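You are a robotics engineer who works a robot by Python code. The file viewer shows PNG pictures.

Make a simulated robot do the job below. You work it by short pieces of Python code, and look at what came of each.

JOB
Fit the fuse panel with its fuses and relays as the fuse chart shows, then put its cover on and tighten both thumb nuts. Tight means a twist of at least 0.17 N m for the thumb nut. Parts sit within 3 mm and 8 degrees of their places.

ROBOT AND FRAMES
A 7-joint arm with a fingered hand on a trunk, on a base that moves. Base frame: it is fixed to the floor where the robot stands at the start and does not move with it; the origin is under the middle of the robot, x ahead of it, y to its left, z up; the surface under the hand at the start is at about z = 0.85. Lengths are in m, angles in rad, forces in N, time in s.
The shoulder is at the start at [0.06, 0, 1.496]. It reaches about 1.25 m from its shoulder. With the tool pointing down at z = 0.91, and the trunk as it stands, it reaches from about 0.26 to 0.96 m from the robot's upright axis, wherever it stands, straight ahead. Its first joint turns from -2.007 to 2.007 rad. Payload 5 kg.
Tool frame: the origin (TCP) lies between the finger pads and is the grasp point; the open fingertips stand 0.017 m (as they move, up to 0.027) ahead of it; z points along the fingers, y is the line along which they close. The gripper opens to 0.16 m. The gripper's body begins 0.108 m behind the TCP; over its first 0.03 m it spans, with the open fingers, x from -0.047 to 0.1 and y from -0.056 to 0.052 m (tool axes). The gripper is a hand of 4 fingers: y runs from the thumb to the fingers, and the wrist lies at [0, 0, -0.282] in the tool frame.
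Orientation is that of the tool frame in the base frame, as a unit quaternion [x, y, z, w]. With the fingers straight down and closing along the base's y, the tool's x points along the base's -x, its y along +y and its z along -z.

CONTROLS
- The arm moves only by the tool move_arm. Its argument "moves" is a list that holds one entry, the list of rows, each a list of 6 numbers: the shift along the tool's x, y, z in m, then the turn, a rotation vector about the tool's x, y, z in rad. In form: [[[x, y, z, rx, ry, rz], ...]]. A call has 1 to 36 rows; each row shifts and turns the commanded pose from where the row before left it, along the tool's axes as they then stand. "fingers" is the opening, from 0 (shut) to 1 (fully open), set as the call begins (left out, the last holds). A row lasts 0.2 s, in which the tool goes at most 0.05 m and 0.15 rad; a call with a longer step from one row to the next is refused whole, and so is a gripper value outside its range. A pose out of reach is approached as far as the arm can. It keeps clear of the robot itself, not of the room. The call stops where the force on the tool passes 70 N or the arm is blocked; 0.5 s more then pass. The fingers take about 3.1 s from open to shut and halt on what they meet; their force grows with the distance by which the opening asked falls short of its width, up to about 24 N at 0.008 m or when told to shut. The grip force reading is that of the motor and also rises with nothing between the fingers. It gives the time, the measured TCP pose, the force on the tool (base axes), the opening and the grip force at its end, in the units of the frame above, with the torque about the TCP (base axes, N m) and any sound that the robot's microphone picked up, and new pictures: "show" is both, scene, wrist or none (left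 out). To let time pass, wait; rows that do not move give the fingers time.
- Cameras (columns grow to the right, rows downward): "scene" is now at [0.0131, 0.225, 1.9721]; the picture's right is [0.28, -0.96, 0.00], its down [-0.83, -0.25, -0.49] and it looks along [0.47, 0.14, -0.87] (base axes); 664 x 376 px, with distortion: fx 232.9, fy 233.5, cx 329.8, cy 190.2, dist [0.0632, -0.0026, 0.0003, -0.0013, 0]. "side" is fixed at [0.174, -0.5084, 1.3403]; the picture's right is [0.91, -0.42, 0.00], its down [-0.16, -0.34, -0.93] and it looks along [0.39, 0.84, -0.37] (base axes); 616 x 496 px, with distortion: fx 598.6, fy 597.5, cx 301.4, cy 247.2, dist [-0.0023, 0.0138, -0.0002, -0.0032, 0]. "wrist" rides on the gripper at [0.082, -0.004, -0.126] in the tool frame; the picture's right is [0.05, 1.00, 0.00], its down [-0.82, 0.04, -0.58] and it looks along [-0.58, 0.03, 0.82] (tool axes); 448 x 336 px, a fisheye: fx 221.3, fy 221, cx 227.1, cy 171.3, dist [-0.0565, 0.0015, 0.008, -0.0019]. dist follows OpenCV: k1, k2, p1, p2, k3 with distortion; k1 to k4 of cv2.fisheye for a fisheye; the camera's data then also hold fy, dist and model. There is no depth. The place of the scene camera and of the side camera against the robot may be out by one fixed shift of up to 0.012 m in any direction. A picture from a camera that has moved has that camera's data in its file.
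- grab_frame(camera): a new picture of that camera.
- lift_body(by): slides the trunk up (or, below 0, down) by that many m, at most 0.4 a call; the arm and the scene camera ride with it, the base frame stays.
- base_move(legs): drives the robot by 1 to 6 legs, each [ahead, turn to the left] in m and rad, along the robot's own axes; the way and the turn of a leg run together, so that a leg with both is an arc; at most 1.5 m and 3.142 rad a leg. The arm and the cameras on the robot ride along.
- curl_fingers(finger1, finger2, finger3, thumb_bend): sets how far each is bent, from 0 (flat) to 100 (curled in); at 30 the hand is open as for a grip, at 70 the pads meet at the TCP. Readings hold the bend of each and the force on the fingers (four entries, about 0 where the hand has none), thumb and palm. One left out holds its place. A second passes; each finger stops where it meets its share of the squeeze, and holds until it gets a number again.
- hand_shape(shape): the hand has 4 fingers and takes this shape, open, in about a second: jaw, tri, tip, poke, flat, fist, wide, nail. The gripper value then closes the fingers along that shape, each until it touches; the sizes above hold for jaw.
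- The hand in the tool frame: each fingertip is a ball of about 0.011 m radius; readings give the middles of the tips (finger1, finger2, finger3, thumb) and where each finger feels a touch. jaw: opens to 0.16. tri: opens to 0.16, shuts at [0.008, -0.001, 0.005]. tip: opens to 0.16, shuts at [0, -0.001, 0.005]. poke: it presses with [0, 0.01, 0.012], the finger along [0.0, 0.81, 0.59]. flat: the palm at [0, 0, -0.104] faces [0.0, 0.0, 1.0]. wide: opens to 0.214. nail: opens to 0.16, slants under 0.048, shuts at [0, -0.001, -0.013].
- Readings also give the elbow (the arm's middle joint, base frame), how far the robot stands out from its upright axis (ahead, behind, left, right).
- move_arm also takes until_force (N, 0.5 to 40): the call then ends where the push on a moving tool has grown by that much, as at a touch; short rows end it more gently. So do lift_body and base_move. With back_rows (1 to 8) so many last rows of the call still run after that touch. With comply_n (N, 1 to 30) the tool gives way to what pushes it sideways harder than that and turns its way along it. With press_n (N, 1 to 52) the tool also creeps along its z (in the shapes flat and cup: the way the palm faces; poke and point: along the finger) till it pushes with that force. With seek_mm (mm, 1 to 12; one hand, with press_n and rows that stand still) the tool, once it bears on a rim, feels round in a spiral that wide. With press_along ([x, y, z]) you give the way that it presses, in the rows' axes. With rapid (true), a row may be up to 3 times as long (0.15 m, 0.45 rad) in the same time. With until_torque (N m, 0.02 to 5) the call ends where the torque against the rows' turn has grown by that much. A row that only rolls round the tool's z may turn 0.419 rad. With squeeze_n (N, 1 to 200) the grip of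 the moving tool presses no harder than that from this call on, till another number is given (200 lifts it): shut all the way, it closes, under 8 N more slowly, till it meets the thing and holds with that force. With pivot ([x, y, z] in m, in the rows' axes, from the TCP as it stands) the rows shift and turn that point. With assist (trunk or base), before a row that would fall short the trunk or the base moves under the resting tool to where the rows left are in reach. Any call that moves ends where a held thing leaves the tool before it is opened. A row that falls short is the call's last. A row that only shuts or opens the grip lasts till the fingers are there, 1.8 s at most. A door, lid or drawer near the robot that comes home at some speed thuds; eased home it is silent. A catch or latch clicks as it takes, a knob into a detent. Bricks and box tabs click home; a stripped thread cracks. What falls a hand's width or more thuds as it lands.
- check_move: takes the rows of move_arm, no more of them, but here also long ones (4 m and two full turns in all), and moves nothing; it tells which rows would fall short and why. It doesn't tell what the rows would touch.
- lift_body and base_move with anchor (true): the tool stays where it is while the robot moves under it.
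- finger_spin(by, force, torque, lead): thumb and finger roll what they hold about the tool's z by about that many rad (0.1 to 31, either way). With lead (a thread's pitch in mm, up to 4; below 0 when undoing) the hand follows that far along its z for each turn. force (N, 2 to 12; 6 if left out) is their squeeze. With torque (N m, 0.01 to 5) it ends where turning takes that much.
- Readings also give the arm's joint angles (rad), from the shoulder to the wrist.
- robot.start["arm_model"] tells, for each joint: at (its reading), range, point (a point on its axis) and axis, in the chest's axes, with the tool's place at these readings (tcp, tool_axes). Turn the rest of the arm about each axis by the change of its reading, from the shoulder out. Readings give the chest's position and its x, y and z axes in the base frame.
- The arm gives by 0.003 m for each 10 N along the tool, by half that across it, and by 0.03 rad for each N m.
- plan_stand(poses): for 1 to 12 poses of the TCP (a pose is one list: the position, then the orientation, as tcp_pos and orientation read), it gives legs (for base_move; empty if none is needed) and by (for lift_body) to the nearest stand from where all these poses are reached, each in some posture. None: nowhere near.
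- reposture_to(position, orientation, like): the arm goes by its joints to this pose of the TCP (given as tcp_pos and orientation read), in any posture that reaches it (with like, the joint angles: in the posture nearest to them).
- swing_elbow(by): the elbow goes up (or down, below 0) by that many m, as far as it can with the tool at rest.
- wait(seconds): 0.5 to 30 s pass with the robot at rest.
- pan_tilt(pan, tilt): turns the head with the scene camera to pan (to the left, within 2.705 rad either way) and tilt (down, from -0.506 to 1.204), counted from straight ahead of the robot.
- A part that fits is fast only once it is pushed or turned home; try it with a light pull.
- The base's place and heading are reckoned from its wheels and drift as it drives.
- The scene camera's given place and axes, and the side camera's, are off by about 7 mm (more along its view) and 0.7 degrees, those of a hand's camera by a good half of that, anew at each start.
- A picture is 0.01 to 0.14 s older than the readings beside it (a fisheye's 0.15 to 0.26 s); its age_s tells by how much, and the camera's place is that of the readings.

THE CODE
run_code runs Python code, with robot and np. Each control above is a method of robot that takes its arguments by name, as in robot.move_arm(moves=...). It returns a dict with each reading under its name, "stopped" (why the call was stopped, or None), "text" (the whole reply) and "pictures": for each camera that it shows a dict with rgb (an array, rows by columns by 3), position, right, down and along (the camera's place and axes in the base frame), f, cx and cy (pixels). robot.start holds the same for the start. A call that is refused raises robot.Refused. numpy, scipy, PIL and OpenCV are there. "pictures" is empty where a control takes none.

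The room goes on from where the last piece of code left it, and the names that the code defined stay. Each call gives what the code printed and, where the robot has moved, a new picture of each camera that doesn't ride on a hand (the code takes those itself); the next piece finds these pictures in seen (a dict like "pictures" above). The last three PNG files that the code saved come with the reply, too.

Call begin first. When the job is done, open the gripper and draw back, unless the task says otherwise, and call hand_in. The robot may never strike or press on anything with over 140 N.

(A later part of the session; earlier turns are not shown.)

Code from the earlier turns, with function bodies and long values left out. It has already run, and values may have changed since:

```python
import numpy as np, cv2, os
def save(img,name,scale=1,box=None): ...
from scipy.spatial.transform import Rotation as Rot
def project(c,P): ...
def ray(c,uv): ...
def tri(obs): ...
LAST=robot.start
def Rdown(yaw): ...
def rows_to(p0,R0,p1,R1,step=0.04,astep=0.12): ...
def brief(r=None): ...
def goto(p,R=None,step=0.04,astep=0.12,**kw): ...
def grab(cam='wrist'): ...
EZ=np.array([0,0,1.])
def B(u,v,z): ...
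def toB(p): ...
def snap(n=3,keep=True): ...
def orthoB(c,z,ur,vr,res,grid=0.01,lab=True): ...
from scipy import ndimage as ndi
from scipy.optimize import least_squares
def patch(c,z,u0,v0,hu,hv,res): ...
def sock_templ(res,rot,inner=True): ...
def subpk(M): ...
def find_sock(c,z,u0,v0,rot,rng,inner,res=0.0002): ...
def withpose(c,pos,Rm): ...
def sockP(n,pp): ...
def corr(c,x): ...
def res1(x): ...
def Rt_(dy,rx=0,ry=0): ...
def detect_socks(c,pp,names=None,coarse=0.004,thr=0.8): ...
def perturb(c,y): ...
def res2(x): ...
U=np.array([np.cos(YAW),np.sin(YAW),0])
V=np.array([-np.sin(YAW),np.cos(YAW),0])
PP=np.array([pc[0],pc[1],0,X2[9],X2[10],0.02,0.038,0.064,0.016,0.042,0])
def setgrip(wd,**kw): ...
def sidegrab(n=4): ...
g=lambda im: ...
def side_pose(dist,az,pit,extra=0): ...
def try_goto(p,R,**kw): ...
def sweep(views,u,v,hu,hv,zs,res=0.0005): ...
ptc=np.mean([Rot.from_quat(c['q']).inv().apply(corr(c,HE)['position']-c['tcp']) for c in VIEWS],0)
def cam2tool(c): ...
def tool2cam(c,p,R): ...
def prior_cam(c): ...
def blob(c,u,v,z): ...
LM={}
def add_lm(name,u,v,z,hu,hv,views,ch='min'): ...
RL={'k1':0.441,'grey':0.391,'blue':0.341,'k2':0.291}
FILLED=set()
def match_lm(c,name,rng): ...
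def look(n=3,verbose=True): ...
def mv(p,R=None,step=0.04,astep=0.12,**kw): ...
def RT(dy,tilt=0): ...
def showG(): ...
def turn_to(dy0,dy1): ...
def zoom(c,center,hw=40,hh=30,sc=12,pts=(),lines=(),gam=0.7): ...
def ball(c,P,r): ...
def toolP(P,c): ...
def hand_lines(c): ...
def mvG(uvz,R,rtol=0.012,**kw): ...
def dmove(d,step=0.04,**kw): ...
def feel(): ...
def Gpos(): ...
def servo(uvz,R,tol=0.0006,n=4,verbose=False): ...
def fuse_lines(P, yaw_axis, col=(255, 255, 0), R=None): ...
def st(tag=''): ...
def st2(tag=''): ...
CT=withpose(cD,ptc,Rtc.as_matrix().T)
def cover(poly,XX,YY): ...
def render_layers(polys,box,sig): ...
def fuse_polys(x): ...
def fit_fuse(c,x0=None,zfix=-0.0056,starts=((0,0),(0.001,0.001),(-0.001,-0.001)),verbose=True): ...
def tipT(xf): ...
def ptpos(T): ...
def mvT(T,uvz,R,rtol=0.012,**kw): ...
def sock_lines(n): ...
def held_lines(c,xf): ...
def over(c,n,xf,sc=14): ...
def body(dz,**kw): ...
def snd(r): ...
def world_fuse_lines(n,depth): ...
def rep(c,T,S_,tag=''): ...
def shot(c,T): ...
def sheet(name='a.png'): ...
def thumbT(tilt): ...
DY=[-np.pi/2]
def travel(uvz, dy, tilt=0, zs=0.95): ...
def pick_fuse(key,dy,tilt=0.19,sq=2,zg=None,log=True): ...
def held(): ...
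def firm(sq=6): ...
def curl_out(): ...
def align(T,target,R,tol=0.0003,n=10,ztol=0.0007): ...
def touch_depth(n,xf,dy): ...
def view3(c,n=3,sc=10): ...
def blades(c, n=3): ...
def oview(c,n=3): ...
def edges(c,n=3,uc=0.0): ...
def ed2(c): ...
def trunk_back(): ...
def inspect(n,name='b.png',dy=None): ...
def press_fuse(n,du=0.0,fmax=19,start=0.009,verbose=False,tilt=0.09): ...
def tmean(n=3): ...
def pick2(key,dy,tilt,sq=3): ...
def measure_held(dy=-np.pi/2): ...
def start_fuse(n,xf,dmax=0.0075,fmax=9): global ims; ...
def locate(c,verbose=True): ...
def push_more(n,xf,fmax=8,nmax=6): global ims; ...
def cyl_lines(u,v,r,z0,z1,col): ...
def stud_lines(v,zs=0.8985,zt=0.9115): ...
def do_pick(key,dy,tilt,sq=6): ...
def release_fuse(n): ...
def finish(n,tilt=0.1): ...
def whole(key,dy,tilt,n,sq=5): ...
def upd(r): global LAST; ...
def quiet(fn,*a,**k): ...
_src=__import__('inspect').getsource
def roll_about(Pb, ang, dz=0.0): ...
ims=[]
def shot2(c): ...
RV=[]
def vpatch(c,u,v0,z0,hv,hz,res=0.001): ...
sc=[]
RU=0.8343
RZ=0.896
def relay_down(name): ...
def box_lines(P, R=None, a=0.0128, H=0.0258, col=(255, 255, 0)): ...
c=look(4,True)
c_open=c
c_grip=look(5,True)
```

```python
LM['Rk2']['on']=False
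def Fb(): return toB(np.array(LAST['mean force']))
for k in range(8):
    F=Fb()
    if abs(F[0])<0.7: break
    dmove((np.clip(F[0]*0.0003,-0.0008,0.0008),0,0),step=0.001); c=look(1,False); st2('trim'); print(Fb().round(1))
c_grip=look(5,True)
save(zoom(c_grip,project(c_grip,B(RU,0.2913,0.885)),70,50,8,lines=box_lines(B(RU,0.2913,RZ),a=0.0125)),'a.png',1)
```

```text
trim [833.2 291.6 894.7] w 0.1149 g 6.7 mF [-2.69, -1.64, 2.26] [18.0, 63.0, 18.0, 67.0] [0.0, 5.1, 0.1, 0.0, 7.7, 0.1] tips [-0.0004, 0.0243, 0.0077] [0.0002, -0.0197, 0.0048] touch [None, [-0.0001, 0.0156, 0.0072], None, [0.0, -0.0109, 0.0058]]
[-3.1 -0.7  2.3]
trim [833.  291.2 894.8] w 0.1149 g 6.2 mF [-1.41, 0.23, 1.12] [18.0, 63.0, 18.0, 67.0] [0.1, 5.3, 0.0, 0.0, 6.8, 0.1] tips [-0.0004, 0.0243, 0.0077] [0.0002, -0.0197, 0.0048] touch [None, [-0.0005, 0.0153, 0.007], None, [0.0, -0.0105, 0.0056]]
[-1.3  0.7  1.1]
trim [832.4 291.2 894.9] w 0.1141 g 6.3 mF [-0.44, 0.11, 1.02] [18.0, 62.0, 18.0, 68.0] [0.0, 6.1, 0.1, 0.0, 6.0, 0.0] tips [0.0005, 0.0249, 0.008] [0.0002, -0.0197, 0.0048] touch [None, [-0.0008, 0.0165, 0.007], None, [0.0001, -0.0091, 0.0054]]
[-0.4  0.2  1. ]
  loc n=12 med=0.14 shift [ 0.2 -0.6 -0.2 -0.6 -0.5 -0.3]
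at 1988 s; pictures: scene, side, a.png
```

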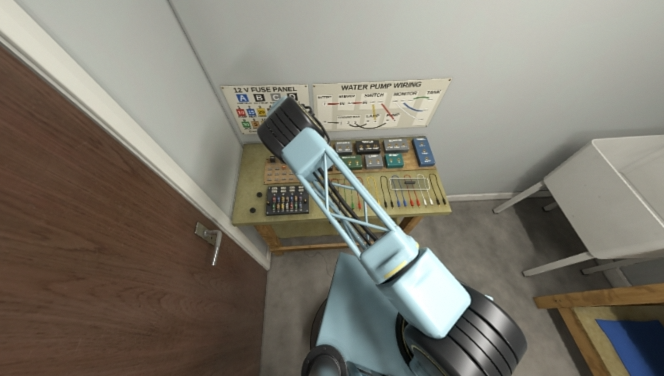

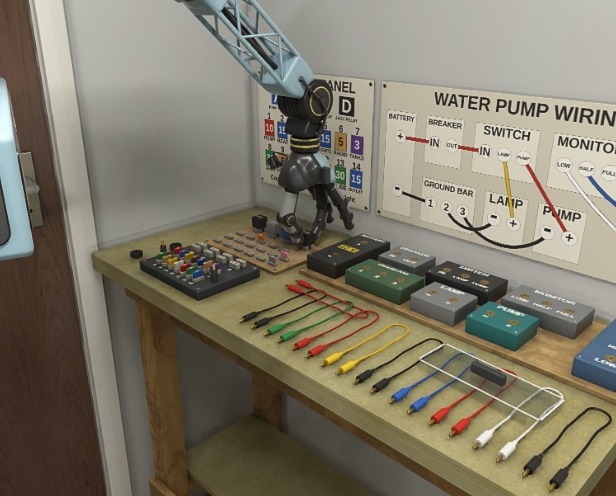

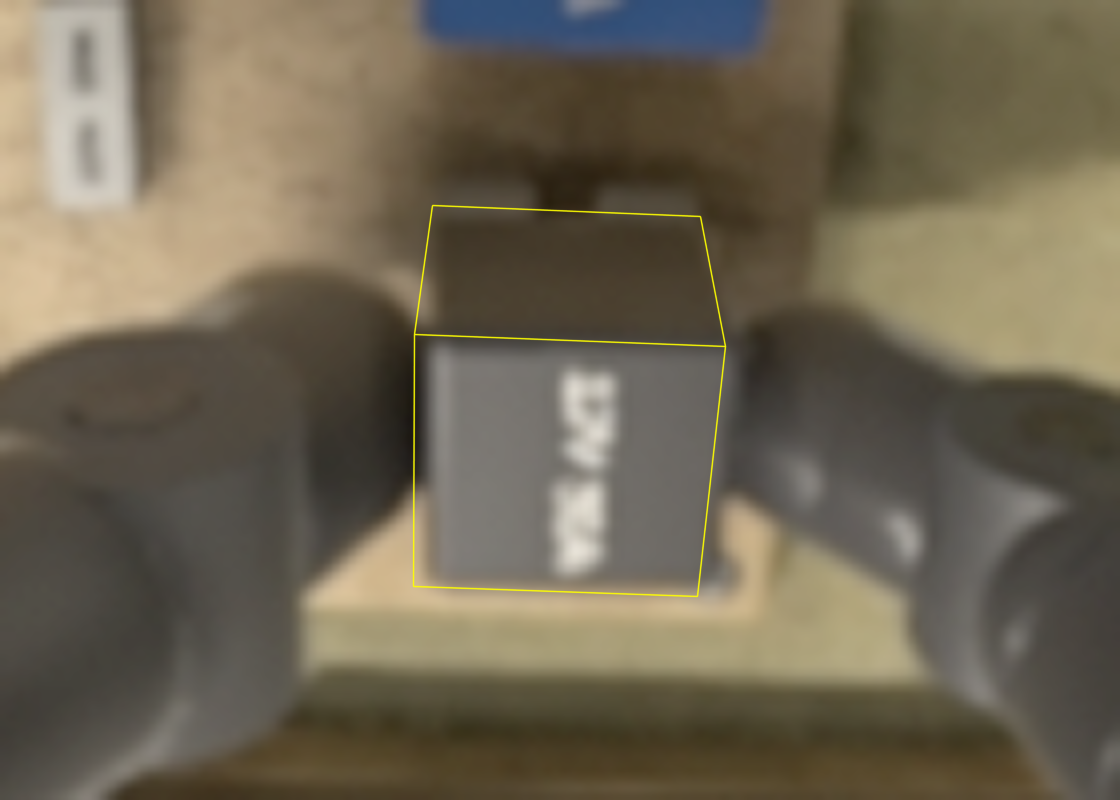

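```python
for dz in (0.002,0.002,0.002,0.003,0.003,0.004):
    r=dmove((0,0,dz),step=0.001); c=look(1,False); st2('up')
    if not held(): print('LOST'); break
c_up=look(5,True)
save(zoom(c_up,project(c_up,toolP([0,0.003,0.0],c_up)),70,50,8),'a.png',1)
```

```text
up [831.9 291.1 895.9] w 0.1141 g 5.8 mF [1.22, 0.42, -0.46] [18.0, 62.0, 18.0, 68.0] [0.0, 6.3, 0.0, 0.1, 5.0, 0.1] tips [0.0005, 0.0249, 0.008] [-0.0003, -0.0188, 0.0053] touch [None, [-0.0001, 0.0182, 0.0081], None, [0.0003, -0.0089, 0.0071]]
up [832.2 291.6 897.5] w 0.1141 g 6.0 mF [0.38, 0.09, -0.19] [18.0, 62.0, 18.0, 68.0] [0.1, 6.0, 0.0, 0.0, 5.6, 0.0] tips [0.0005, 0.0249, 0.008] [-0.0003, -0.0188, 0.0053] touch [None, [0.0, 0.0169, 0.008], None, [-0.0001, -0.0089, 0.0059]]
up [832.1 291.5 900.4] w 0.1141 g 5.4 mF [0.94, 0.07, -0.35] [18.0, 62.0, 18.0, 68.0] [0.1, 6.1, 0.1, 0.1, 5.2, 0.0] tips [0.0005, 0.0249, 0.008] [-0.0003, -0.0188, 0.0053] touch [None, [-0.0009, 0.0175, 0.0079], None, [-0.0006, -0.0089, 0.0064]]
up [832.4 291.6 902.6] w 0.1141 g 5.5 mF [0.04, 0.3, -0.38] [18.0, 62.0, 18.0, 68.0] [0.0, 5.7, 0.1, 0.1, 5.7, 0.1] tips [0.0005, 0.0249, 0.008] [-0.0003, -0.0188, 0.0053] touch [None, [0.0005, 0.0176, 0.0081], None, [0.0004, -0.0083, 0.006]]
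up [831.8 290.9 905.1] w 0.1141 g 5.4 mF [0.51, 0.08, -0.22] [18.0, 62.0, 18.0, 68.0] [0.0, 5.8, 0.1, 0.1, 5.7, 0.0] tips [0.0005, 0.0249, 0.008] [-0.0003, -0.0188, 0.0053] touch [None, [0.0, 0.0176, 0.0079], None, [0.0003, -0.0093, 0.006]]
up [832.8 290.8 910.7] w 0.1141 g 5.5 mF [-0.12, -0.03, -0.56] [18.0, 62.0, 18.0, 68.0] [0.0, 5.7, 0.1, 0.1, 5.8, 0.0] tips [0.0005, 0.0249, 0.008] [-0.0003, -0.0188, 0.0053] touch [None, [-0.0003, 0.0174, 0.0086], None, [0.0006, -0.0092, 0.0059]]
  loc n=15 med=0.15 shift [ 0.5  0.6 -0.1  0.3 -0.3 -1.3]
at 1999 s; pictures: scene, side, a.png
```

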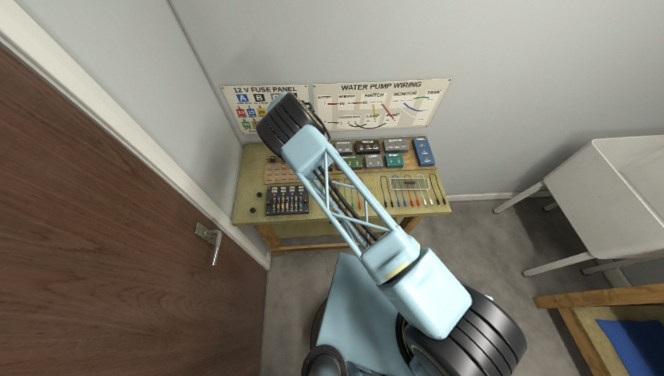

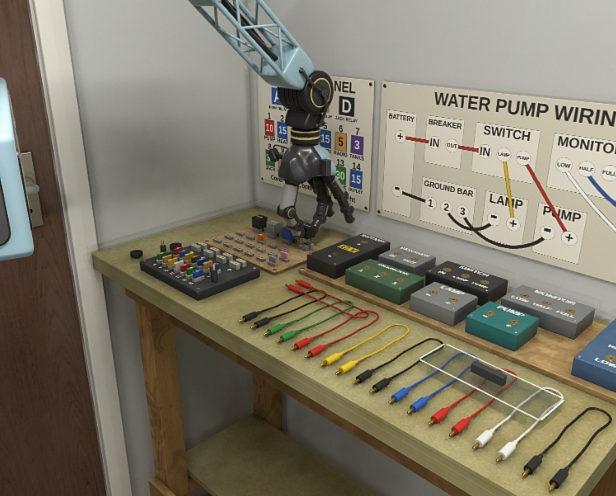

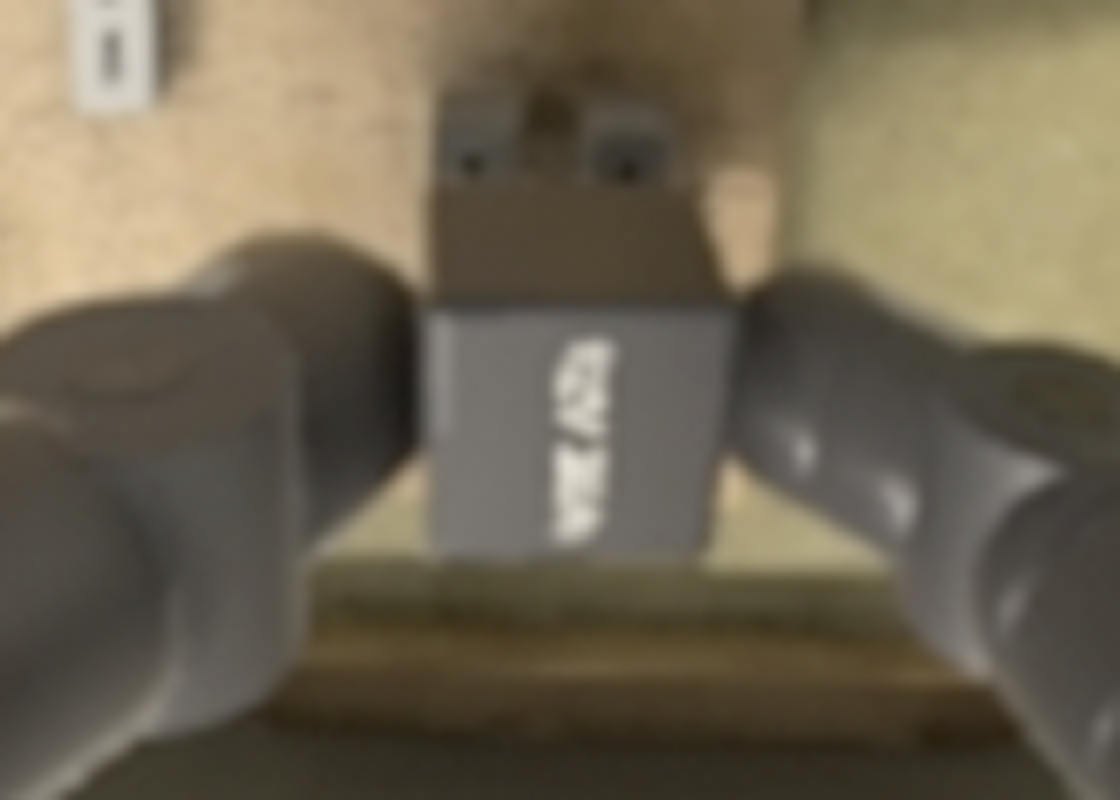

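```python
RA=0.0125; RH=0.0255; RB=0.0105
def relay_polys(x,a=None,H=None):
    a=a or RA; H=H or RH
    Rf=Rot.from_rotvec(x[3:6]); q=lambda L:project(CT,x[:3]+Rf.apply(np.array(L)))
    return [q([(-a,-a,0),(-a,a,0),(a,a,0),(a,-a,0)]),q([(a,-a,0),(a,a,0),(a,a,H),(a,-a,H)])]
def fit_relay(c,x0,free_dims=False,zs=0.0007,verbose=True):
    x0=np.array(x0,float); P0=np.vstack(relay_polys(x0)); box=(int(P0[:,0].min())-5,int(P0[:,1].min())-5,int(P0[:,0].max())+7,int(P0[:,1].max())+7)
    I=c['rgb'][box[1]:box[3],box[0]:box[2]].astype(float)
    XX,YY=np.meshgrid(np.arange(box[0],box[2]),np.arange(box[1],box[3]))
    Wt=np.ones(XX.shape); tp=np.array(c['tips']); rr=ray(CT,np.c_[XX.ravel(),YY.ravel()])
    for P,r_ in [(tp[1]+[0,-0.0005,-0.0012],0.0122),(tp[3]+[0,-0.0005,-0.0012],0.0138),(tp[1]+[0,0.006,-0.006],0.013),(tp[3]+[0,-0.006,-0.007],0.0145)]:
        Wt*=(np.linalg.norm(np.cross(rr,P-ptc),axis=1)>r_).reshape(XX.shape)
    Rf=Rot.from_rotvec(x0[3:6]); tx=project(CT,x0[:3]+Rf.apply(np.array([(-.0105,-.005,0),(-.0105,.005,0),(.0108,.005,0),(.0108,-.005,0)])))
    Wt*=cover(tx,XX,YY)<0.01
    m=Wt.ravel()>0; xn=((XX-XX.mean())/25).ravel(); yn=((YY-YY.mean())/30).ravel(); Y=I.reshape(-1,3)
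    sc=np.array([1e-3]*3+[0.04]*3+[0.2,1e-3,1e-3]); X0=np.r_[x0[:6],0.95,RA,RH]
    def solve(x):
        L=[a.ravel() for a in render_layers(relay_polys(x,x[7],x[8]),box,x[6])]
        A=np.stack(L+[L[-1]*xn,L[-1]*yn,L[-1]*xn*xn,L[-1]*yn*yn,L[-1]*xn*yn,L[0]*xn,L[0]*yn,L[1]*xn,L[1]*yn],1)
        return A@np.linalg.lstsq(np.vstack([A[m],np.eye(A.shape[1])*1e-3]),np.vstack([Y[m],np.zeros((A.shape[1],3))]),rcond=None)[0]
    def rs(z_):
        x=X0+(z_-10)*sc; e=((solve(x)-Y)[m]/8).ravel(); e=np.sign(e)*np.sqrt(2*(np.sqrt(1+e*e)-1)); sd=0.001 if free_dims else 2e-5
        return np.r_[e*0.5,(x[2]-x0[2])/zs,(x[3:6]-x0[3:6])/0.03,(x[6]-0.95)/0.05,(x[7]-RA)/sd,(x[8]-RH)/sd]
    f_=least_squares(rs,np.full(9,10.),diff_step=0.002,max_nfev=25); x=X0+(f_.x-10)*sc
    M=solve(x).reshape(I.shape); tip=x[:3]+Rot.from_rotvec(x[3:6]).apply([0,0,RH+RB])
    if verbose: print('  relay top',(x[:3]*1000).round(2),'rot deg',np.degrees(x[3:6]).round(1),'tip',(tip*1000).round(2),'sig %.2f a %.2f H %.2f rms %.1f'%(x[6],x[7]*1e3,x[8]*1e3,np.sqrt(np.mean(((M-I).reshape(-1,3)[m])**2))))
    vis=np.hstack([I,I,np.where(Wt[...,None]>0,M,0)]).clip(0,255).astype(np.uint8)
    vis=cv2.resize(g(vis),None,fx=8,fy=8,interpolation=cv2.INTER_CUBIC)
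    for p in relay_polys(x,x[7],x[8]): cv2.polylines(vis,[np.round((p-box[:2]+0.5)*8).astype(np.int32)],True,(255,255,0),1,cv2.LINE_AA)
    return x[:6],vis
def truth(c,v):
    p,R=cam2tool(c); return np.r_[R.inv().apply(B(RU,v,RZ)-p),(R.inv()*RT(-np.pi/2)).as_rotvec()]
xt=truth(c_open,0.2913); print('truth open',(xt*1000).round(2)); x1,v1=fit_relay(c_open,xt,True,1e-5)
xt2=truth(c_grip,0.2913); print('truth grip',(xt2*1000).round(2)); x2,v2=fit_relay(c_grip,xt2+[0,0.001,0,0.04,0,0],False,2e-4)
dmove((0,0,0.02),step=0.008); travel((0.57,0.24,0.965),-np.pi/2,zs=0.965); c_m=look(6,True); st2('meas')
xr,v3=fit_relay(c_m,x2,False,0.0003); xr_,v4=fit_relay(c_m,x2,True,0.0003)
save(v1,'a.png'); save(v2,'b.png'); save(v3,'c.png')
```

```text
truth open [-0.36 -0.21 -6.01  4.34 -5.1  -2.88]
  relay top [-0.22 -0.19 -6.01] rot deg [-1.2  5.9  0.4] tip [ 3.49  0.56 29.79] sig 0.83 a 12.83 H 25.47 rms 10.4
truth grip [-0.42  2.31 -5.13  4.91 -4.68 -2.76]
  relay top [-0.6   3.73 -5.24] rot deg [ 1.6  4.4 -1.8] tip [ 2.13  2.7  30.64] sig 0.87 a 12.51 H 25.50 rms 9.2
  loc n=19 med=0.10 shift [ 0.7  0.7 -0.7 -0.6  0.1 -0.7]
meas [567.8 240.7 963. ] w 0.1141 g 5.3 mF [-0.07, -0.14, -0.37] [18.0, 62.0, 18.0, 68.0] [0.1, 5.7, 0.0, 0.0, 5.6, 0.0] tips [0.0005, 0.0249, 0.008] [-0.0003, -0.0188, 0.0053] touch [None, [0.0008, 0.0171, 0.0073], None, [-0.0005, -0.0083, 0.0063]]
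  relay top [-0.69  4.53 -5.3 ] rot deg [ 4.2 -1.  -1. ] tip [-1.36  1.92 30.6 ] sig 0.87 a 12.50 H 25.50 rms 14.8
  relay top [-0.01  4.38 -5.27] rot deg [ 4.5  1.7 -1. ] tip [ 1.02  1.52 30.61] sig 0.82 a 12.23 H 22.64 rms 15.2
at 2004 s; pictures: scene, side, a.png, b.png, c.png
```

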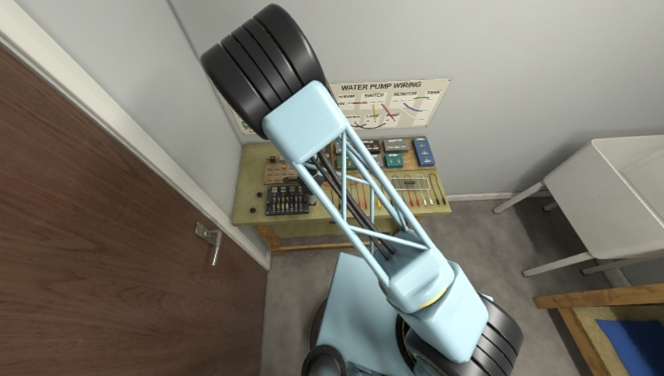

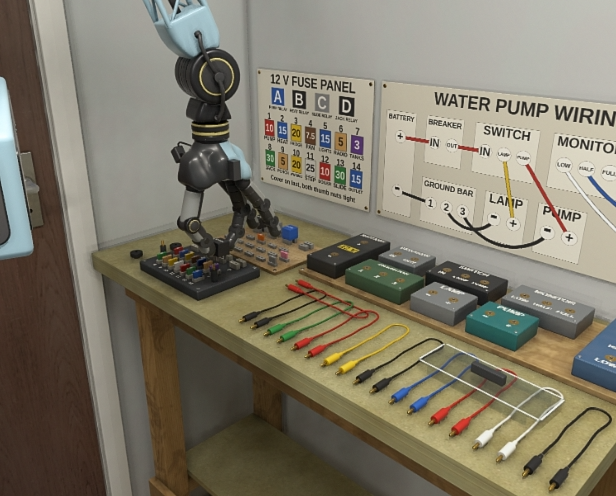

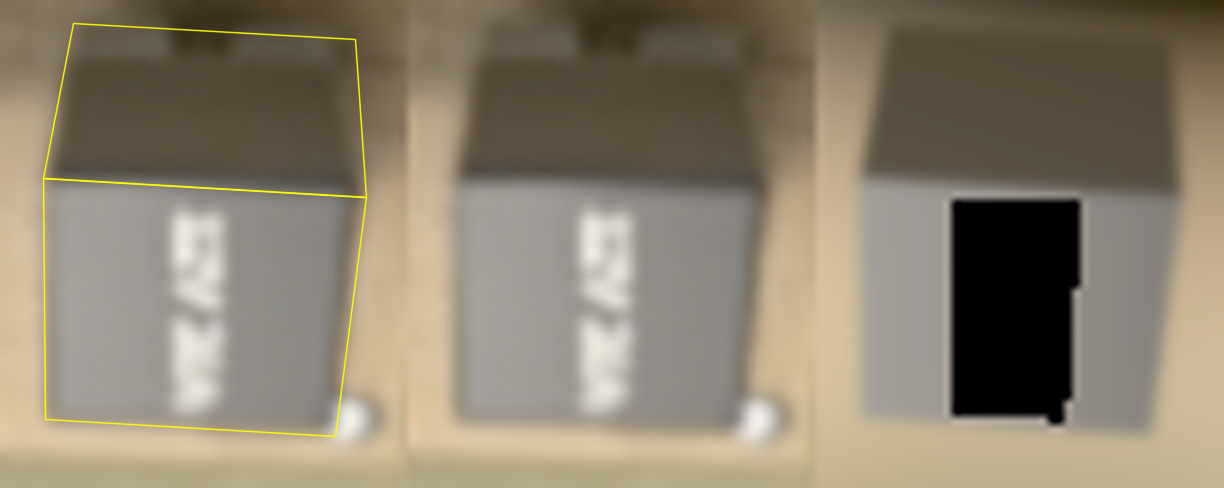

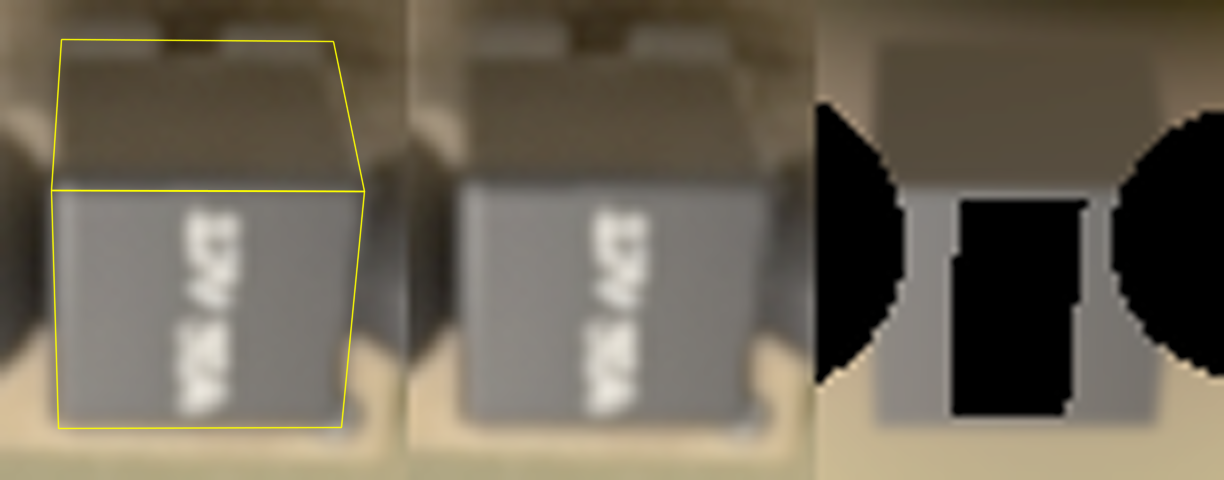

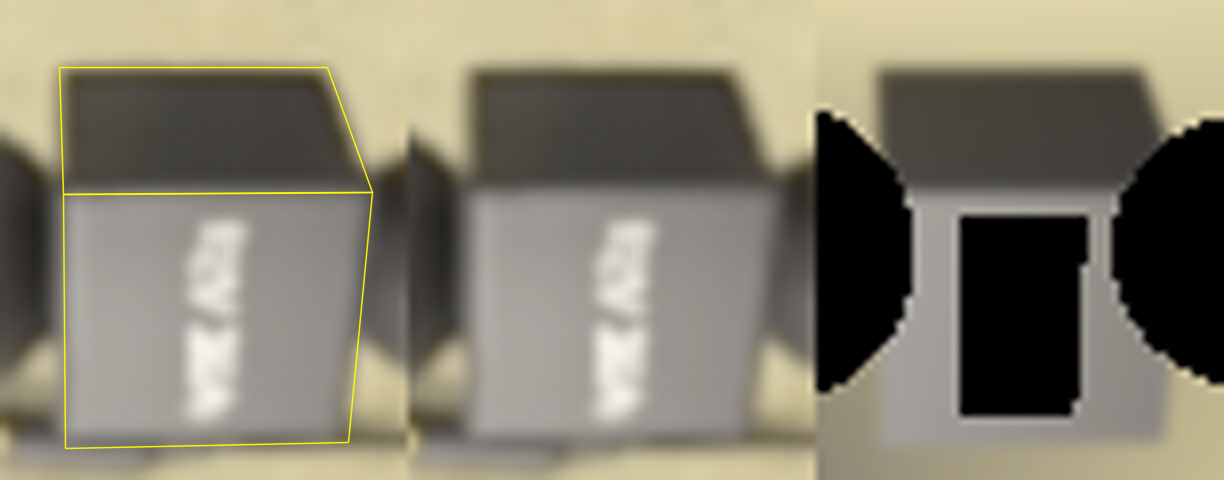

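```python
def relay_edges(ax,ay,H):
    E=[]
    def seg(p,q,n): 
        p=np.array(p);q=np.array(q)
        for t in np.linspace(0,1,n): E.append((p+(q-p)*t,(q-p)/np.linalg.norm(q-p)))
    for s in (-1,1):
        seg((ax,s*0.004,0),(ax,s*0.0095,0),4); seg((-ax,s*0.005,0),(-ax,s*0.0095,0),4); seg((ax,s*0.005,H),(ax,s*0.0095,H),4)
        seg((ax,s*ay,0.5*H),(ax,s*ay,0.85*H),4); seg((-0.8*ax,s*ay,0),(-0.45*ax,s*ay,0),3)
    return np.array([e[0] for e in E]),np.array([e[1] for e in E])
DIM=[0.0125,0.0125,0.0255]
def efit(c,x0,free='pose',zs=0.0003,rng=2.2,verbose=True):
    I=c['rgb'].astype(np.float32); x=np.r_[x0[:6],DIM].astype(float); X0=x.copy()
    def pr(x):
        P,D=relay_edges(*x[6:]); Rf=Rot.from_rotvec(x[3:6]); return project(CT,x[:3]+Rf.apply(P)),project(CT,x[:3]+Rf.apply(P+D*1e-4))
    for it in range(3):
        a,b=pr(x); t=(b-a)/np.linalg.norm(b-a,axis=1)[:,None]; n=np.c_[-t[:,1],t[:,0]]; ss=np.arange(-rng-1,rng+1.01,0.1); meas=[];w=[]
        for ai,ti,ni in zip(a,t,n):
            uv=(ai+ss[:,None,None]*ni+np.array([-1,0,1])[None,:,None]*ti).astype(np.float32)
            pf=cv2.remap(I,uv[...,0],uv[...,1],cv2.INTER_CUBIC).mean(1); gm=np.linalg.norm(ndi.gaussian_filter1d(pf,5,axis=0,order=1,mode='nearest'),axis=1)*10
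            gm[np.abs(ss)>rng]=0; i=gm.argmax(); meas.append(ai+ss[i]*ni); w.append(min(1,gm[i]/15)*(abs(ss[i])<rng-0.15))
        meas=np.array(meas); w=np.array(w)
        sg={'pose':[.003,.003,zs,.08,.05,.05,1e-6,1e-6,1e-6],'dims':[.001,.001,1e-6,1e-5,1e-5,.02,.002,.002,.003]}[free]; sg=np.array(sg)
        def rs(y):
            e=((pr(X0+y*sg)[0]-meas)*n).sum(1)*w/0.25; return np.r_[np.sign(e)*np.sqrt(2*(np.sqrt(1+e*e)-1)),y]
        x=X0+least_squares(rs,(x-X0)/sg,diff_step=None).x*sg; rng=1.6
    e=((pr(x)[0]-meas)*n).sum(1); tip=x[:3]+Rot.from_rotvec(x[3:6]).apply([0,0,x[8]+RB])
    if verbose: print('  top',(x[:3]*1e3).round(2),'rot',np.degrees(x[3:6]).round(1),'dims',(x[6:]*1e3).round(2),'tip',(tip*1e3).round(2),'med %.2f n %.0f'%(np.median(np.abs(e[w>0])),w.sum()))
    ce=project(CT,x[:3]+[0.002,0,0.008]); u0,v0=int(ce[0])-30,int(ce[1])-34
    vis=cv2.resize(g(c['rgb'][v0:v0+68,u0:u0+60]),None,fx=8,fy=8,interpolation=cv2.INTER_CUBIC)
    for p in relay_polys(x,x[6],x[8]): cv2.polylines(vis,[np.round((p-[u0,v0]+0.5)*8).astype(np.int32)],True,(255,255,0),1,cv2.LINE_AA)
    for m_,w_ in zip(meas,w):
        if w_>0: cv2.circle(vis,tuple(np.round((m_-[u0,v0]+0.5)*8).astype(int).tolist()),2,(255,0,0),-1)
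    return x,vis
xd,v1=efit(c_open,xt,'dims'); DIM[:]=xd[6:]
x2,v2=efit(c_grip,xt2+[0,0.0012,0,0.04,0,0]); x3,v3=efit(c_up,np.r_[-0.0006,0.0045,-0.0052,0.06,-0.01,0])
travel((0.60,0.53,0.975),-np.pi/2,zs=0.975) if False else None
travel((0.575,0.262,0.975),-np.pi/2,zs=0.965); c_m=look(6,True)
xr,v4=efit(c_m,x3)
save(np.hstack([v1,v2]),'a.png'); save(np.hstack([v3,v4]),'b.png')
```

```text
top [-0.28 -0.31 -6.01] rot [ 0.2 -0.3  0.2] dims [12.09 12.6  24.8 ] tip [-0.46 -0.46 29.29] med 0.19 n 34
  top [-0.55  3.26 -5.47] rot [ 0.7  0.5 -2. ] dims [12.09 12.6  24.8 ] tip [-0.23  2.84 29.82] med 0.20 n 35
  top [-0.25  3.92 -5.68] rot [ 1.9 -0.6 -1.8] dims [12.09 12.6  24.8 ] tip [-0.66  2.77 29.6 ] med 0.20 n 33
  loc n=21 med=0.11 shift [ 0.4  0.3 -0.  -0.1  0.  -1.4]
  top [-0.04  4.04 -5.42] rot [ 2.6 -0.8 -1.4] dims [12.09 12.6  24.8 ] tip [-0.54  2.47 29.84] med 0.09 n 38
at 2005 s; pictures: scene, side, a.png, b.png
```

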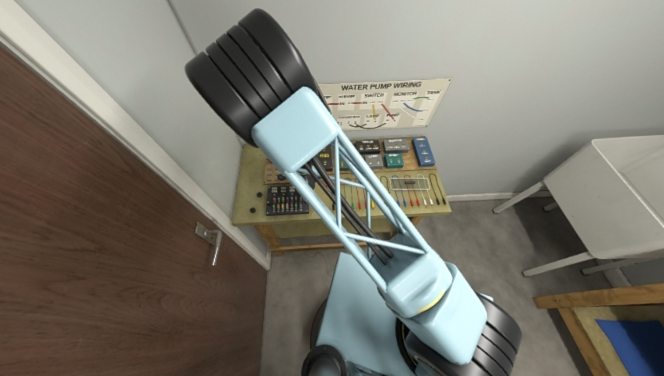

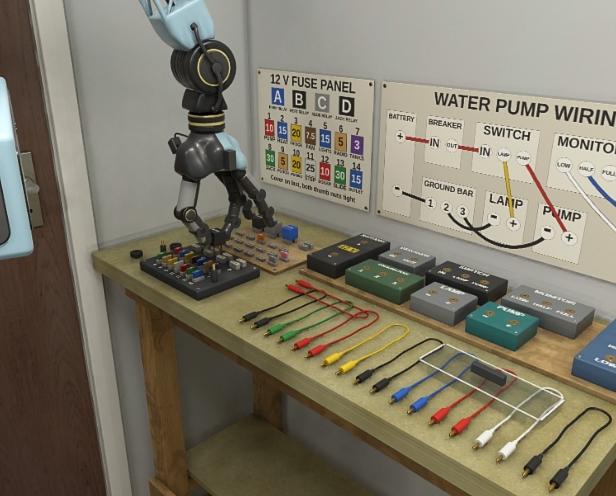

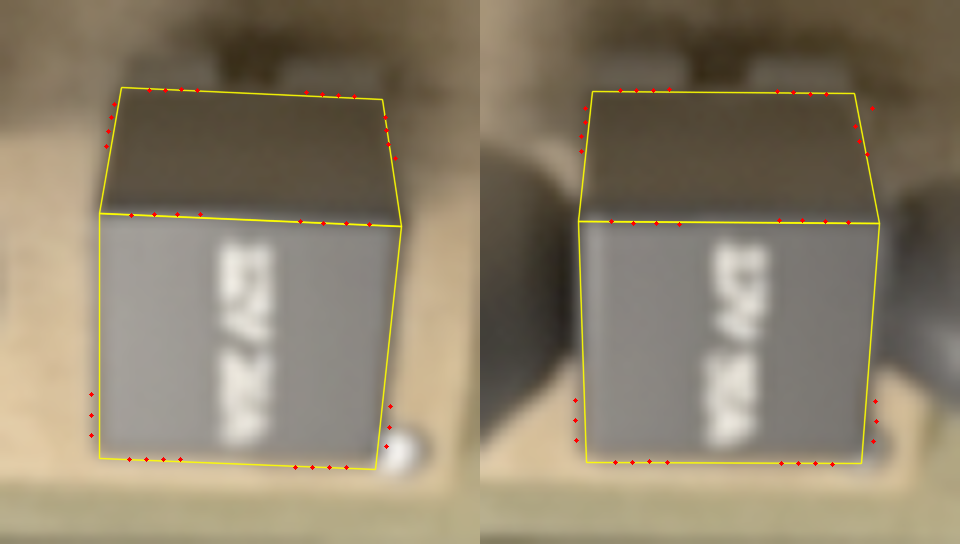

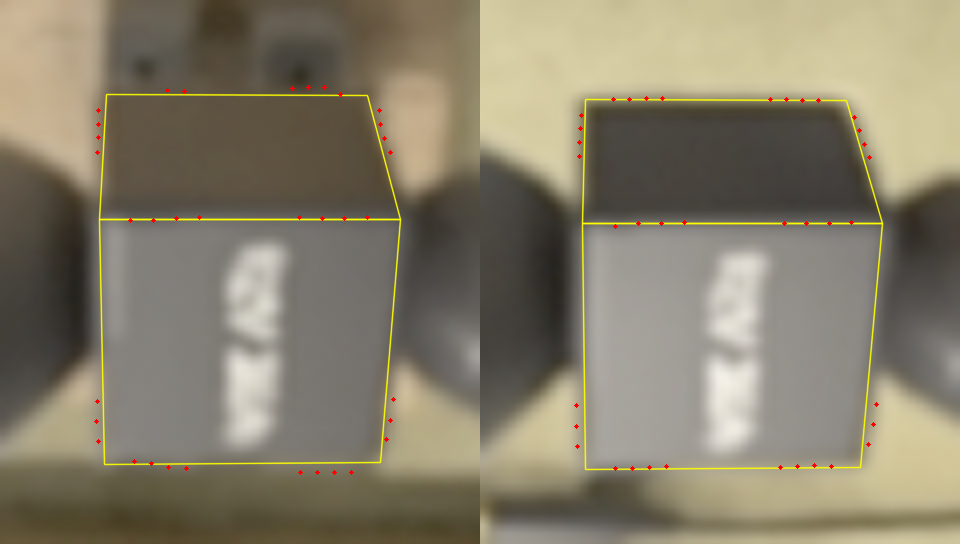

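```python
def rtip(x): return x[:3]+Rot.from_rotvec(x[3:6]).apply([0,0,DIM[2]+RB])
def rsock(L): return toB((sockP(L+'1',PP)+sockP(L+'2',PP))/2)
def shot3(c,T): ims.append(zoom(c,project(c,toolP(T,c))+[0,10],32,30,5))
def start_relay(L,x,dmax=0.006,fmax=10):
    global ims
    T=rtip(x); R=RT(DY[0])*Rot.from_rotvec(x[3:6]).inv(); S_=rsock(L); ims=[]
    mvT(T,S_+[0,0,0.055],R,step=0.03); look(1,False)
    mvT(T,S_+[0,0,0.022],R,step=0.012); FILLED.add(L); look(1,False)
    mvT(T,S_+[0,0,0.008],R,step=0.008); look(1,False)
    assert max(LAST['finger forces'][0],LAST['finger forces'][2])<0.5 and abs(LAST['mean force'][2])<1.2
    c=align(T,S_+[0,0,0.002],R,tol=0.00035,n=12); shot3(c,T); heard=[]
    for k in range(18):
        r=body(-0.001); heard+=snd(r); c=look(1,False); heard+=snd(LAST); rep(c,T,S_)
        d_=S_[2]-ptpos(T)[2]; F=LAST['mean force'][2]
        if k%2==1: shot3(c,T)
        if F>fmax or d_>dmax: break
        if d_<1.8e-3 and F>4: print('BLOCKED'); break
        if r['stopped']: break
    shot3(c,T); sheet('b.png'); print('  heard',heard)
    return d_,F
d_,F=start_relay('D',xr)
```

```text
aligned in 3 [ 0.17 -0.3  -0.62]
 [ 0.2  -0.29  1.37] F [-0.2  0.6 -0.6] ff 5.6 5.6 touch ([-0.0011, 0.0173, 0.0079], [-0.0004, -0.0085, 0.0057]) tips [0.0249, 0.008] [-0.0188, 0.0053] []
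 [ 0.35 -1.06  0.  ] F [ 0.7 -0.1 -0. ] ff 5.8 5.6 touch ([0.0009, 0.0169, 0.008], [0.0004, -0.0083, 0.0062]) tips [0.0249, 0.008] [-0.0188, 0.0053] []
 [ 0.37 -0.63 -0.49] F [-0.2  0.   1.9] ff 5.8 6.1 touch ([-0.0004, 0.0173, 0.0074], [0.0004, -0.0089, 0.0055]) tips [0.0249, 0.008] [-0.0188, 0.0053] []
 [ 0.43 -0.4  -1.15] F [-0.4  0.5  1.7] ff 6.0 6.2 touch ([-0.0001, 0.018, 0.0082], [-0.0003, -0.0091, 0.0059]) tips [0.0249, 0.008] [-0.0188, 0.0053] []
 [ 0.34 -0.5  -1.57] F [-0.5  0.8  3.2] ff 6.1 6.5 touch ([-0.0006, 0.0177, 0.0082], [0.0005, -0.0092, 0.0055]) tips [0.0249, 0.008] [-0.0188, 0.0053] []
 [ 0.38  0.06 -2.18] F [-0.4  0.5  4.7] ff 6.3 6.9 touch ([-0.0003, 0.0176, 0.0071], [-0.0005, -0.009, 0.0054]) tips [0.0249, 0.008] [-0.0188, 0.0053] []
 [ 0.41 -0.5  -3.05] F [-0.5  0.6  3.4] ff 6.4 6.9 touch ([0.0003, 0.0168, 0.0067], [0.0004, -0.0095, 0.006]) tips [0.0249, 0.008] [-0.0188, 0.0053] []
 [ 0.49 -0.6  -4.18] F [-0.4  0.7  6.3] ff 6.6 7.4 touch ([-0.0005, 0.0165, 0.0072], [0.0002, -0.0088, 0.0063]) tips [0.0249, 0.008] [-0.0188, 0.0053] []
 [ 0.49 -0.58 -4.19] F [-0.6  0.5  6.1] ff 6.5 7.5 touch ([-0.0002, 0.0169, 0.007], [0.0008, -0.0091, 0.0064]) tips [0.0249, 0.008] [-0.0188, 0.0053] []
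 [ 0.3  -0.46 -5.13] F [-0.2  0.4  7. ] ff 6.6 7.4 touch ([0.0006, 0.0166, 0.0073], [0.0002, -0.009, 0.0061]) tips [0.0249, 0.008] [-0.0188, 0.0053] []
 [ 0.36 -0.24 -5.68] F [-1.1  0.2  8.2] ff 6.9 8.0 touch ([-0.0009, 0.0168, 0.0069], [-0.0002, -0.0092, 0.0052]) tips [0.0249, 0.008] [-0.0188, 0.0053] []
 [ 0.33 -0.45 -6.  ] F [-1.   0.4  9.8] ff 6.9 8.5 touch ([0.0002, 0.0179, 0.007], [-0.0001, -0.0094, 0.0063]) tips [0.0249, 0.008] [-0.0188, 0.0053] []
  heard []
at 2029 s; pictures: scene, side, b.png
```

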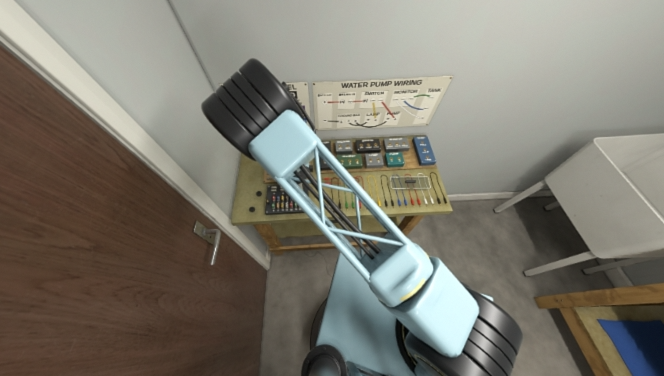

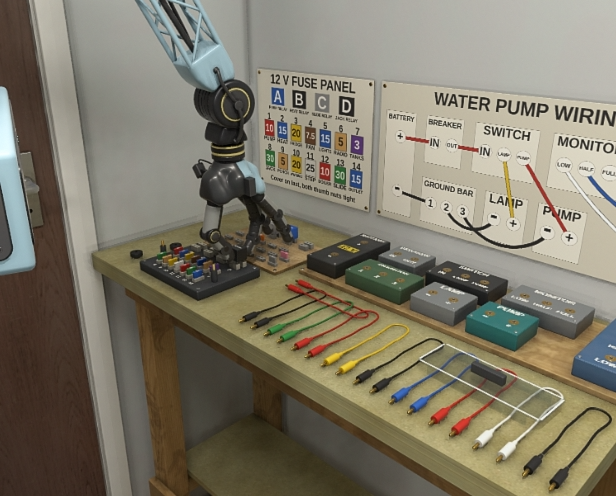

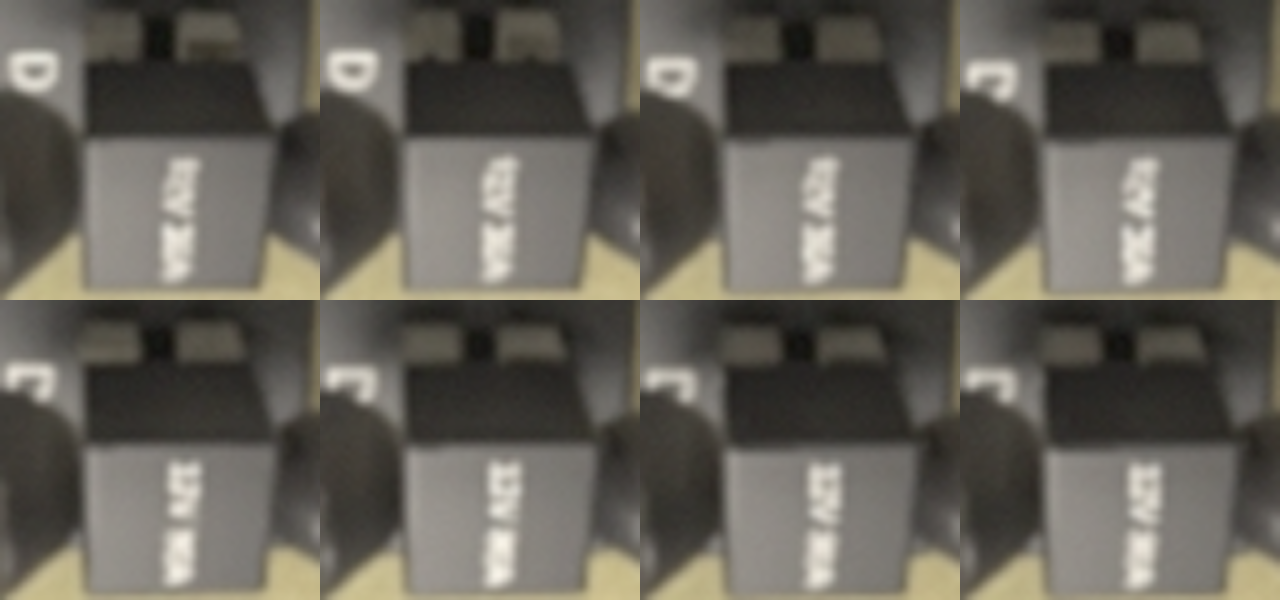

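```python
def relay_pose(c,L,h0):
    S_=rsock(L); p,R=cam2tool(c); x0=np.r_[R.inv().apply(B(*S_)+EZ*h0-p),(R.inv()*RT(-np.pi/2)).as_rotvec()]
    x,vis=efit(c,x0,zs=0.003,verbose=False); top=toB(p+R.apply(x[:3])); Rr=R*Rot.from_rotvec(x[3:6]); bot=toB(p+R.apply(x[:3])+Rr.apply([0,0,DIM[2]]))
    print('  top rel',((top-S_)*1e3).round(1),'bottom rel',((bot-S_)*1e3).round(1),'rot',np.degrees((RT(-np.pi/2).inv()*Rr).as_rotvec()).round(1)); return top-S_,vis
def release_relay(L):
    while LAST['mean force'][2]>4: body(0.001); look(1,False)
    setgrip(0.042); c=look(4,False); st2('open')
    e,vis=relay_pose(c,L,DIM[2]+0.005)
    body(0.028); look(1,False); trunk_back(); look(1,False)
    return e,vis
def press_relay(L,h,fmax=30,tilt=0.03,du=0.0):
    S_=rsock(L); Stop=S_+[0,0,DIM[2]]; Rp=RT(DY[0],tilt); TP=np.array([0,-0.0200,-0.0032])
    if ptpos(np.array([0,0,0.02]))[2]<Stop[2]+0.018: dmove((0,0,Stop[2]+0.02-ptpos(np.array([0,0,0.02]))[2]),step=0.01)
    if LAST['shape']!='nail': upd(robot.hand_shape(shape='nail'))
    setgrip(0.016)
    mvT(TP,Stop+[du,0,0.028],Rp,step=0.02); look(1,False)
    mvT(TP,Stop+[du,0,h+0.009],Rp,step=0.01); look(1,False)
    align(TP,Stop+[du,0,h+0.004],Rp,tol=0.0007,n=4)
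    heard=[]; tot=0; log=[]
    for k in range(30):
        r=body(-0.0013); tot+=0.0013; s_=snd(r); c=look(1,False); s_+=snd(LAST); heard+=s_
        F=LAST['mean force'][2]; t_=LAST.get('touch'); log.append('%.1f:%.1f%s%s'%((ptpos(TP)[2]-Stop[2])*1000,F,'*' if s_ else '','(y%.0f)'%(t_[3][1]*1e3) if t_ and t_[3] else ''))
        ff=LAST['finger forces']
        if F>fmax or max(ff[0],ff[1],ff[2])>3 or ptpos(TP)[2]<Stop[2]-0.006: break
    print('  press',' '.join(log)); print('  heard',heard,'ff',LAST['finger forces'],'touch',LAST.get('touch'),LAST['fingertips'][3])
    body(tot); look(1,False); trunk_back(); dmove((0,0,0.02),step=0.012)
    return heard
e,vis=release_relay('D'); save(vis,'a.png')
```

```text
open [651.4 297.6 909.4] w 0.043 g 0.0 mF [0.81, 0.05, 0.97] [1.0, 59.0, 2.0, 59.0] [0.1, 0.0, 0.1, 0.0, 1.3, 0.1] tips [-0.0001, 0.0316, 0.0062] [-0.0005, -0.0338, 0.0042] touch [None, None, None, [0.0001, -0.0412, 0.0138]]
  top rel [ 0.3  0.1 31.5] bottom rel [1.7 0.3 6.8] rot [-3.2  0.3 -3.4]
at 2039 s; pictures: scene, side, a.png
```

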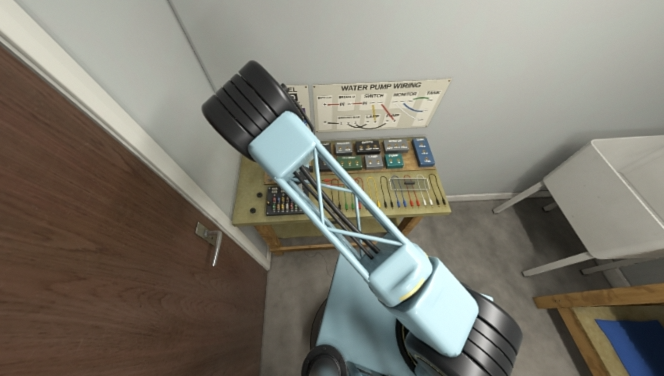

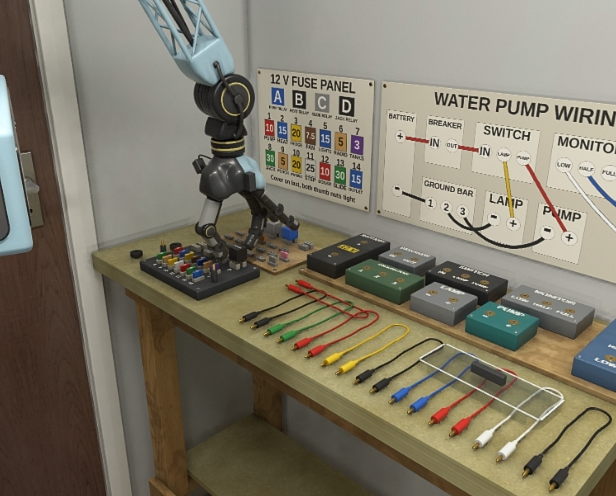

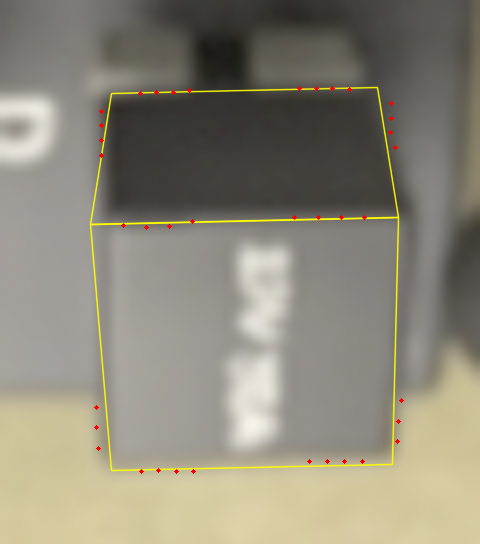

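```python
S_=rsock('D'); vs_=[]
for (du,dv,z) in [(0,0.0,0.945),(0,-0.07,0.955)]:
    mvG((S_[0]+du,S_[1]+dv,z),RT(DY[0]),step=0.02); vs_.append(look(4,True))
def relay_view(vs_,L,h):
    S_=rsock(L); return np.hstack([zoom(c,project(c,B(*S_)+EZ*0.018),32,34,8,lines=box_lines(B(*S_)+EZ*(DIM[2]+h),a=0.0124,H=DIM[2])) for c in vs_])
save(relay_view(vs_,'D',0.0055),'a.png')
```

```text
loc n=20 med=0.17 shift [ 0.4 -0.  -0.1 -0.7  0.4 -0.8]
  loc n=6 med=0.17 shift [ 0.2 -0.1  0.3 -0.3 -0.1 -0. ]
at 2043 s; pictures: scene, side, a.png
```

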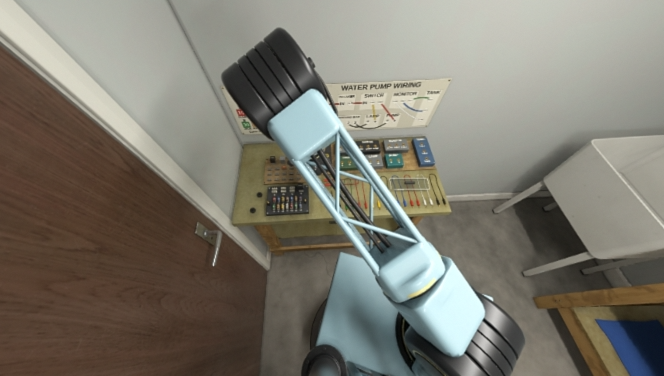

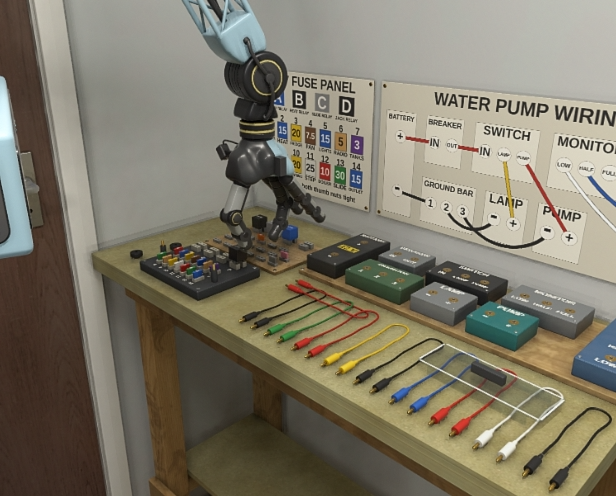

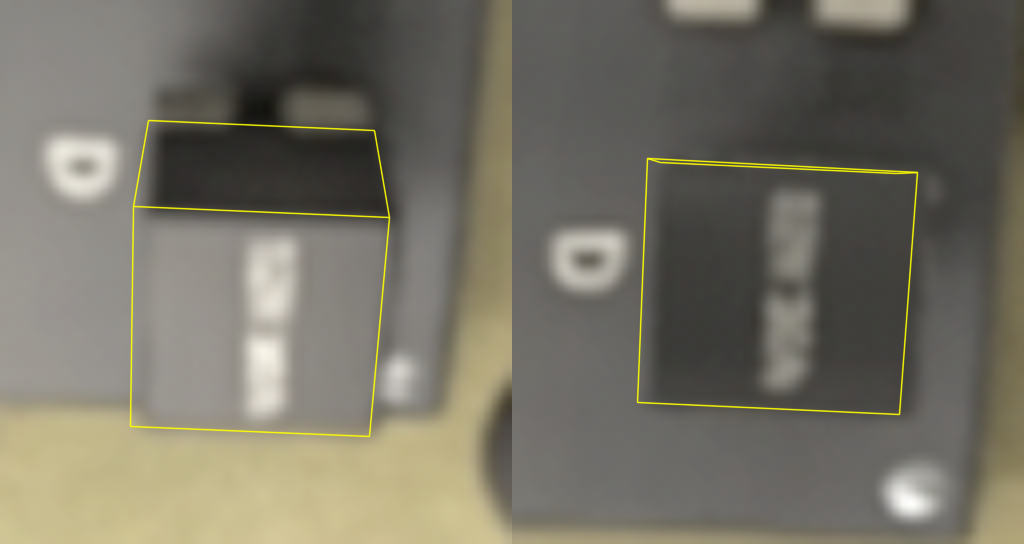

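```python
h=press_relay('D',0.0065,fmax=28,du=-0.0005)
def relay_insp(L):
    S_=rsock(L); vs_=[]
    for (du,dv,z) in [(0,0.01,0.94),(0,-0.06,0.95)]:
        mvG((S_[0]+du,S_[1]+dv,z),RT(DY[0]),step=0.02); vs_.append(look(4,False))
    return relay_view(vs_,L,0.0)
save(relay_insp('D'),'a.png')
```

```text
aligned in 1 [-0.23  0.65 -0.03]
  press 9.6:0.2 8.5:-0.1 7.0:0.1 5.9:0.7(y-21) 6.0:3.0(y-20) 5.6:5.4(y-21) 5.6:9.4(y-21) 4.9:10.0(y-22) 5.2:13.0(y-21) 4.6:15.4(y-22) 2.2:13.1(y-22) 1.4:12.1*(y-22) 0.2:14.0(y-21) 0.2:16.4(y-21) 0.1:19.3(y-21) -0.1:21.7(y-21) -0.7:24.7(y-20) -0.6:26.0(y-20) -0.6:30.6(y-21)
  heard ['heard: snap'] ff [0.1, 0.1, 0.0, 0.0, 30.7, 0.0] touch [None, None, None, [0.0002, -0.0211, -0.0032]] [-0.0005, -0.0207, -0.0156]
at 2083 s; pictures: scene, side, a.png
```

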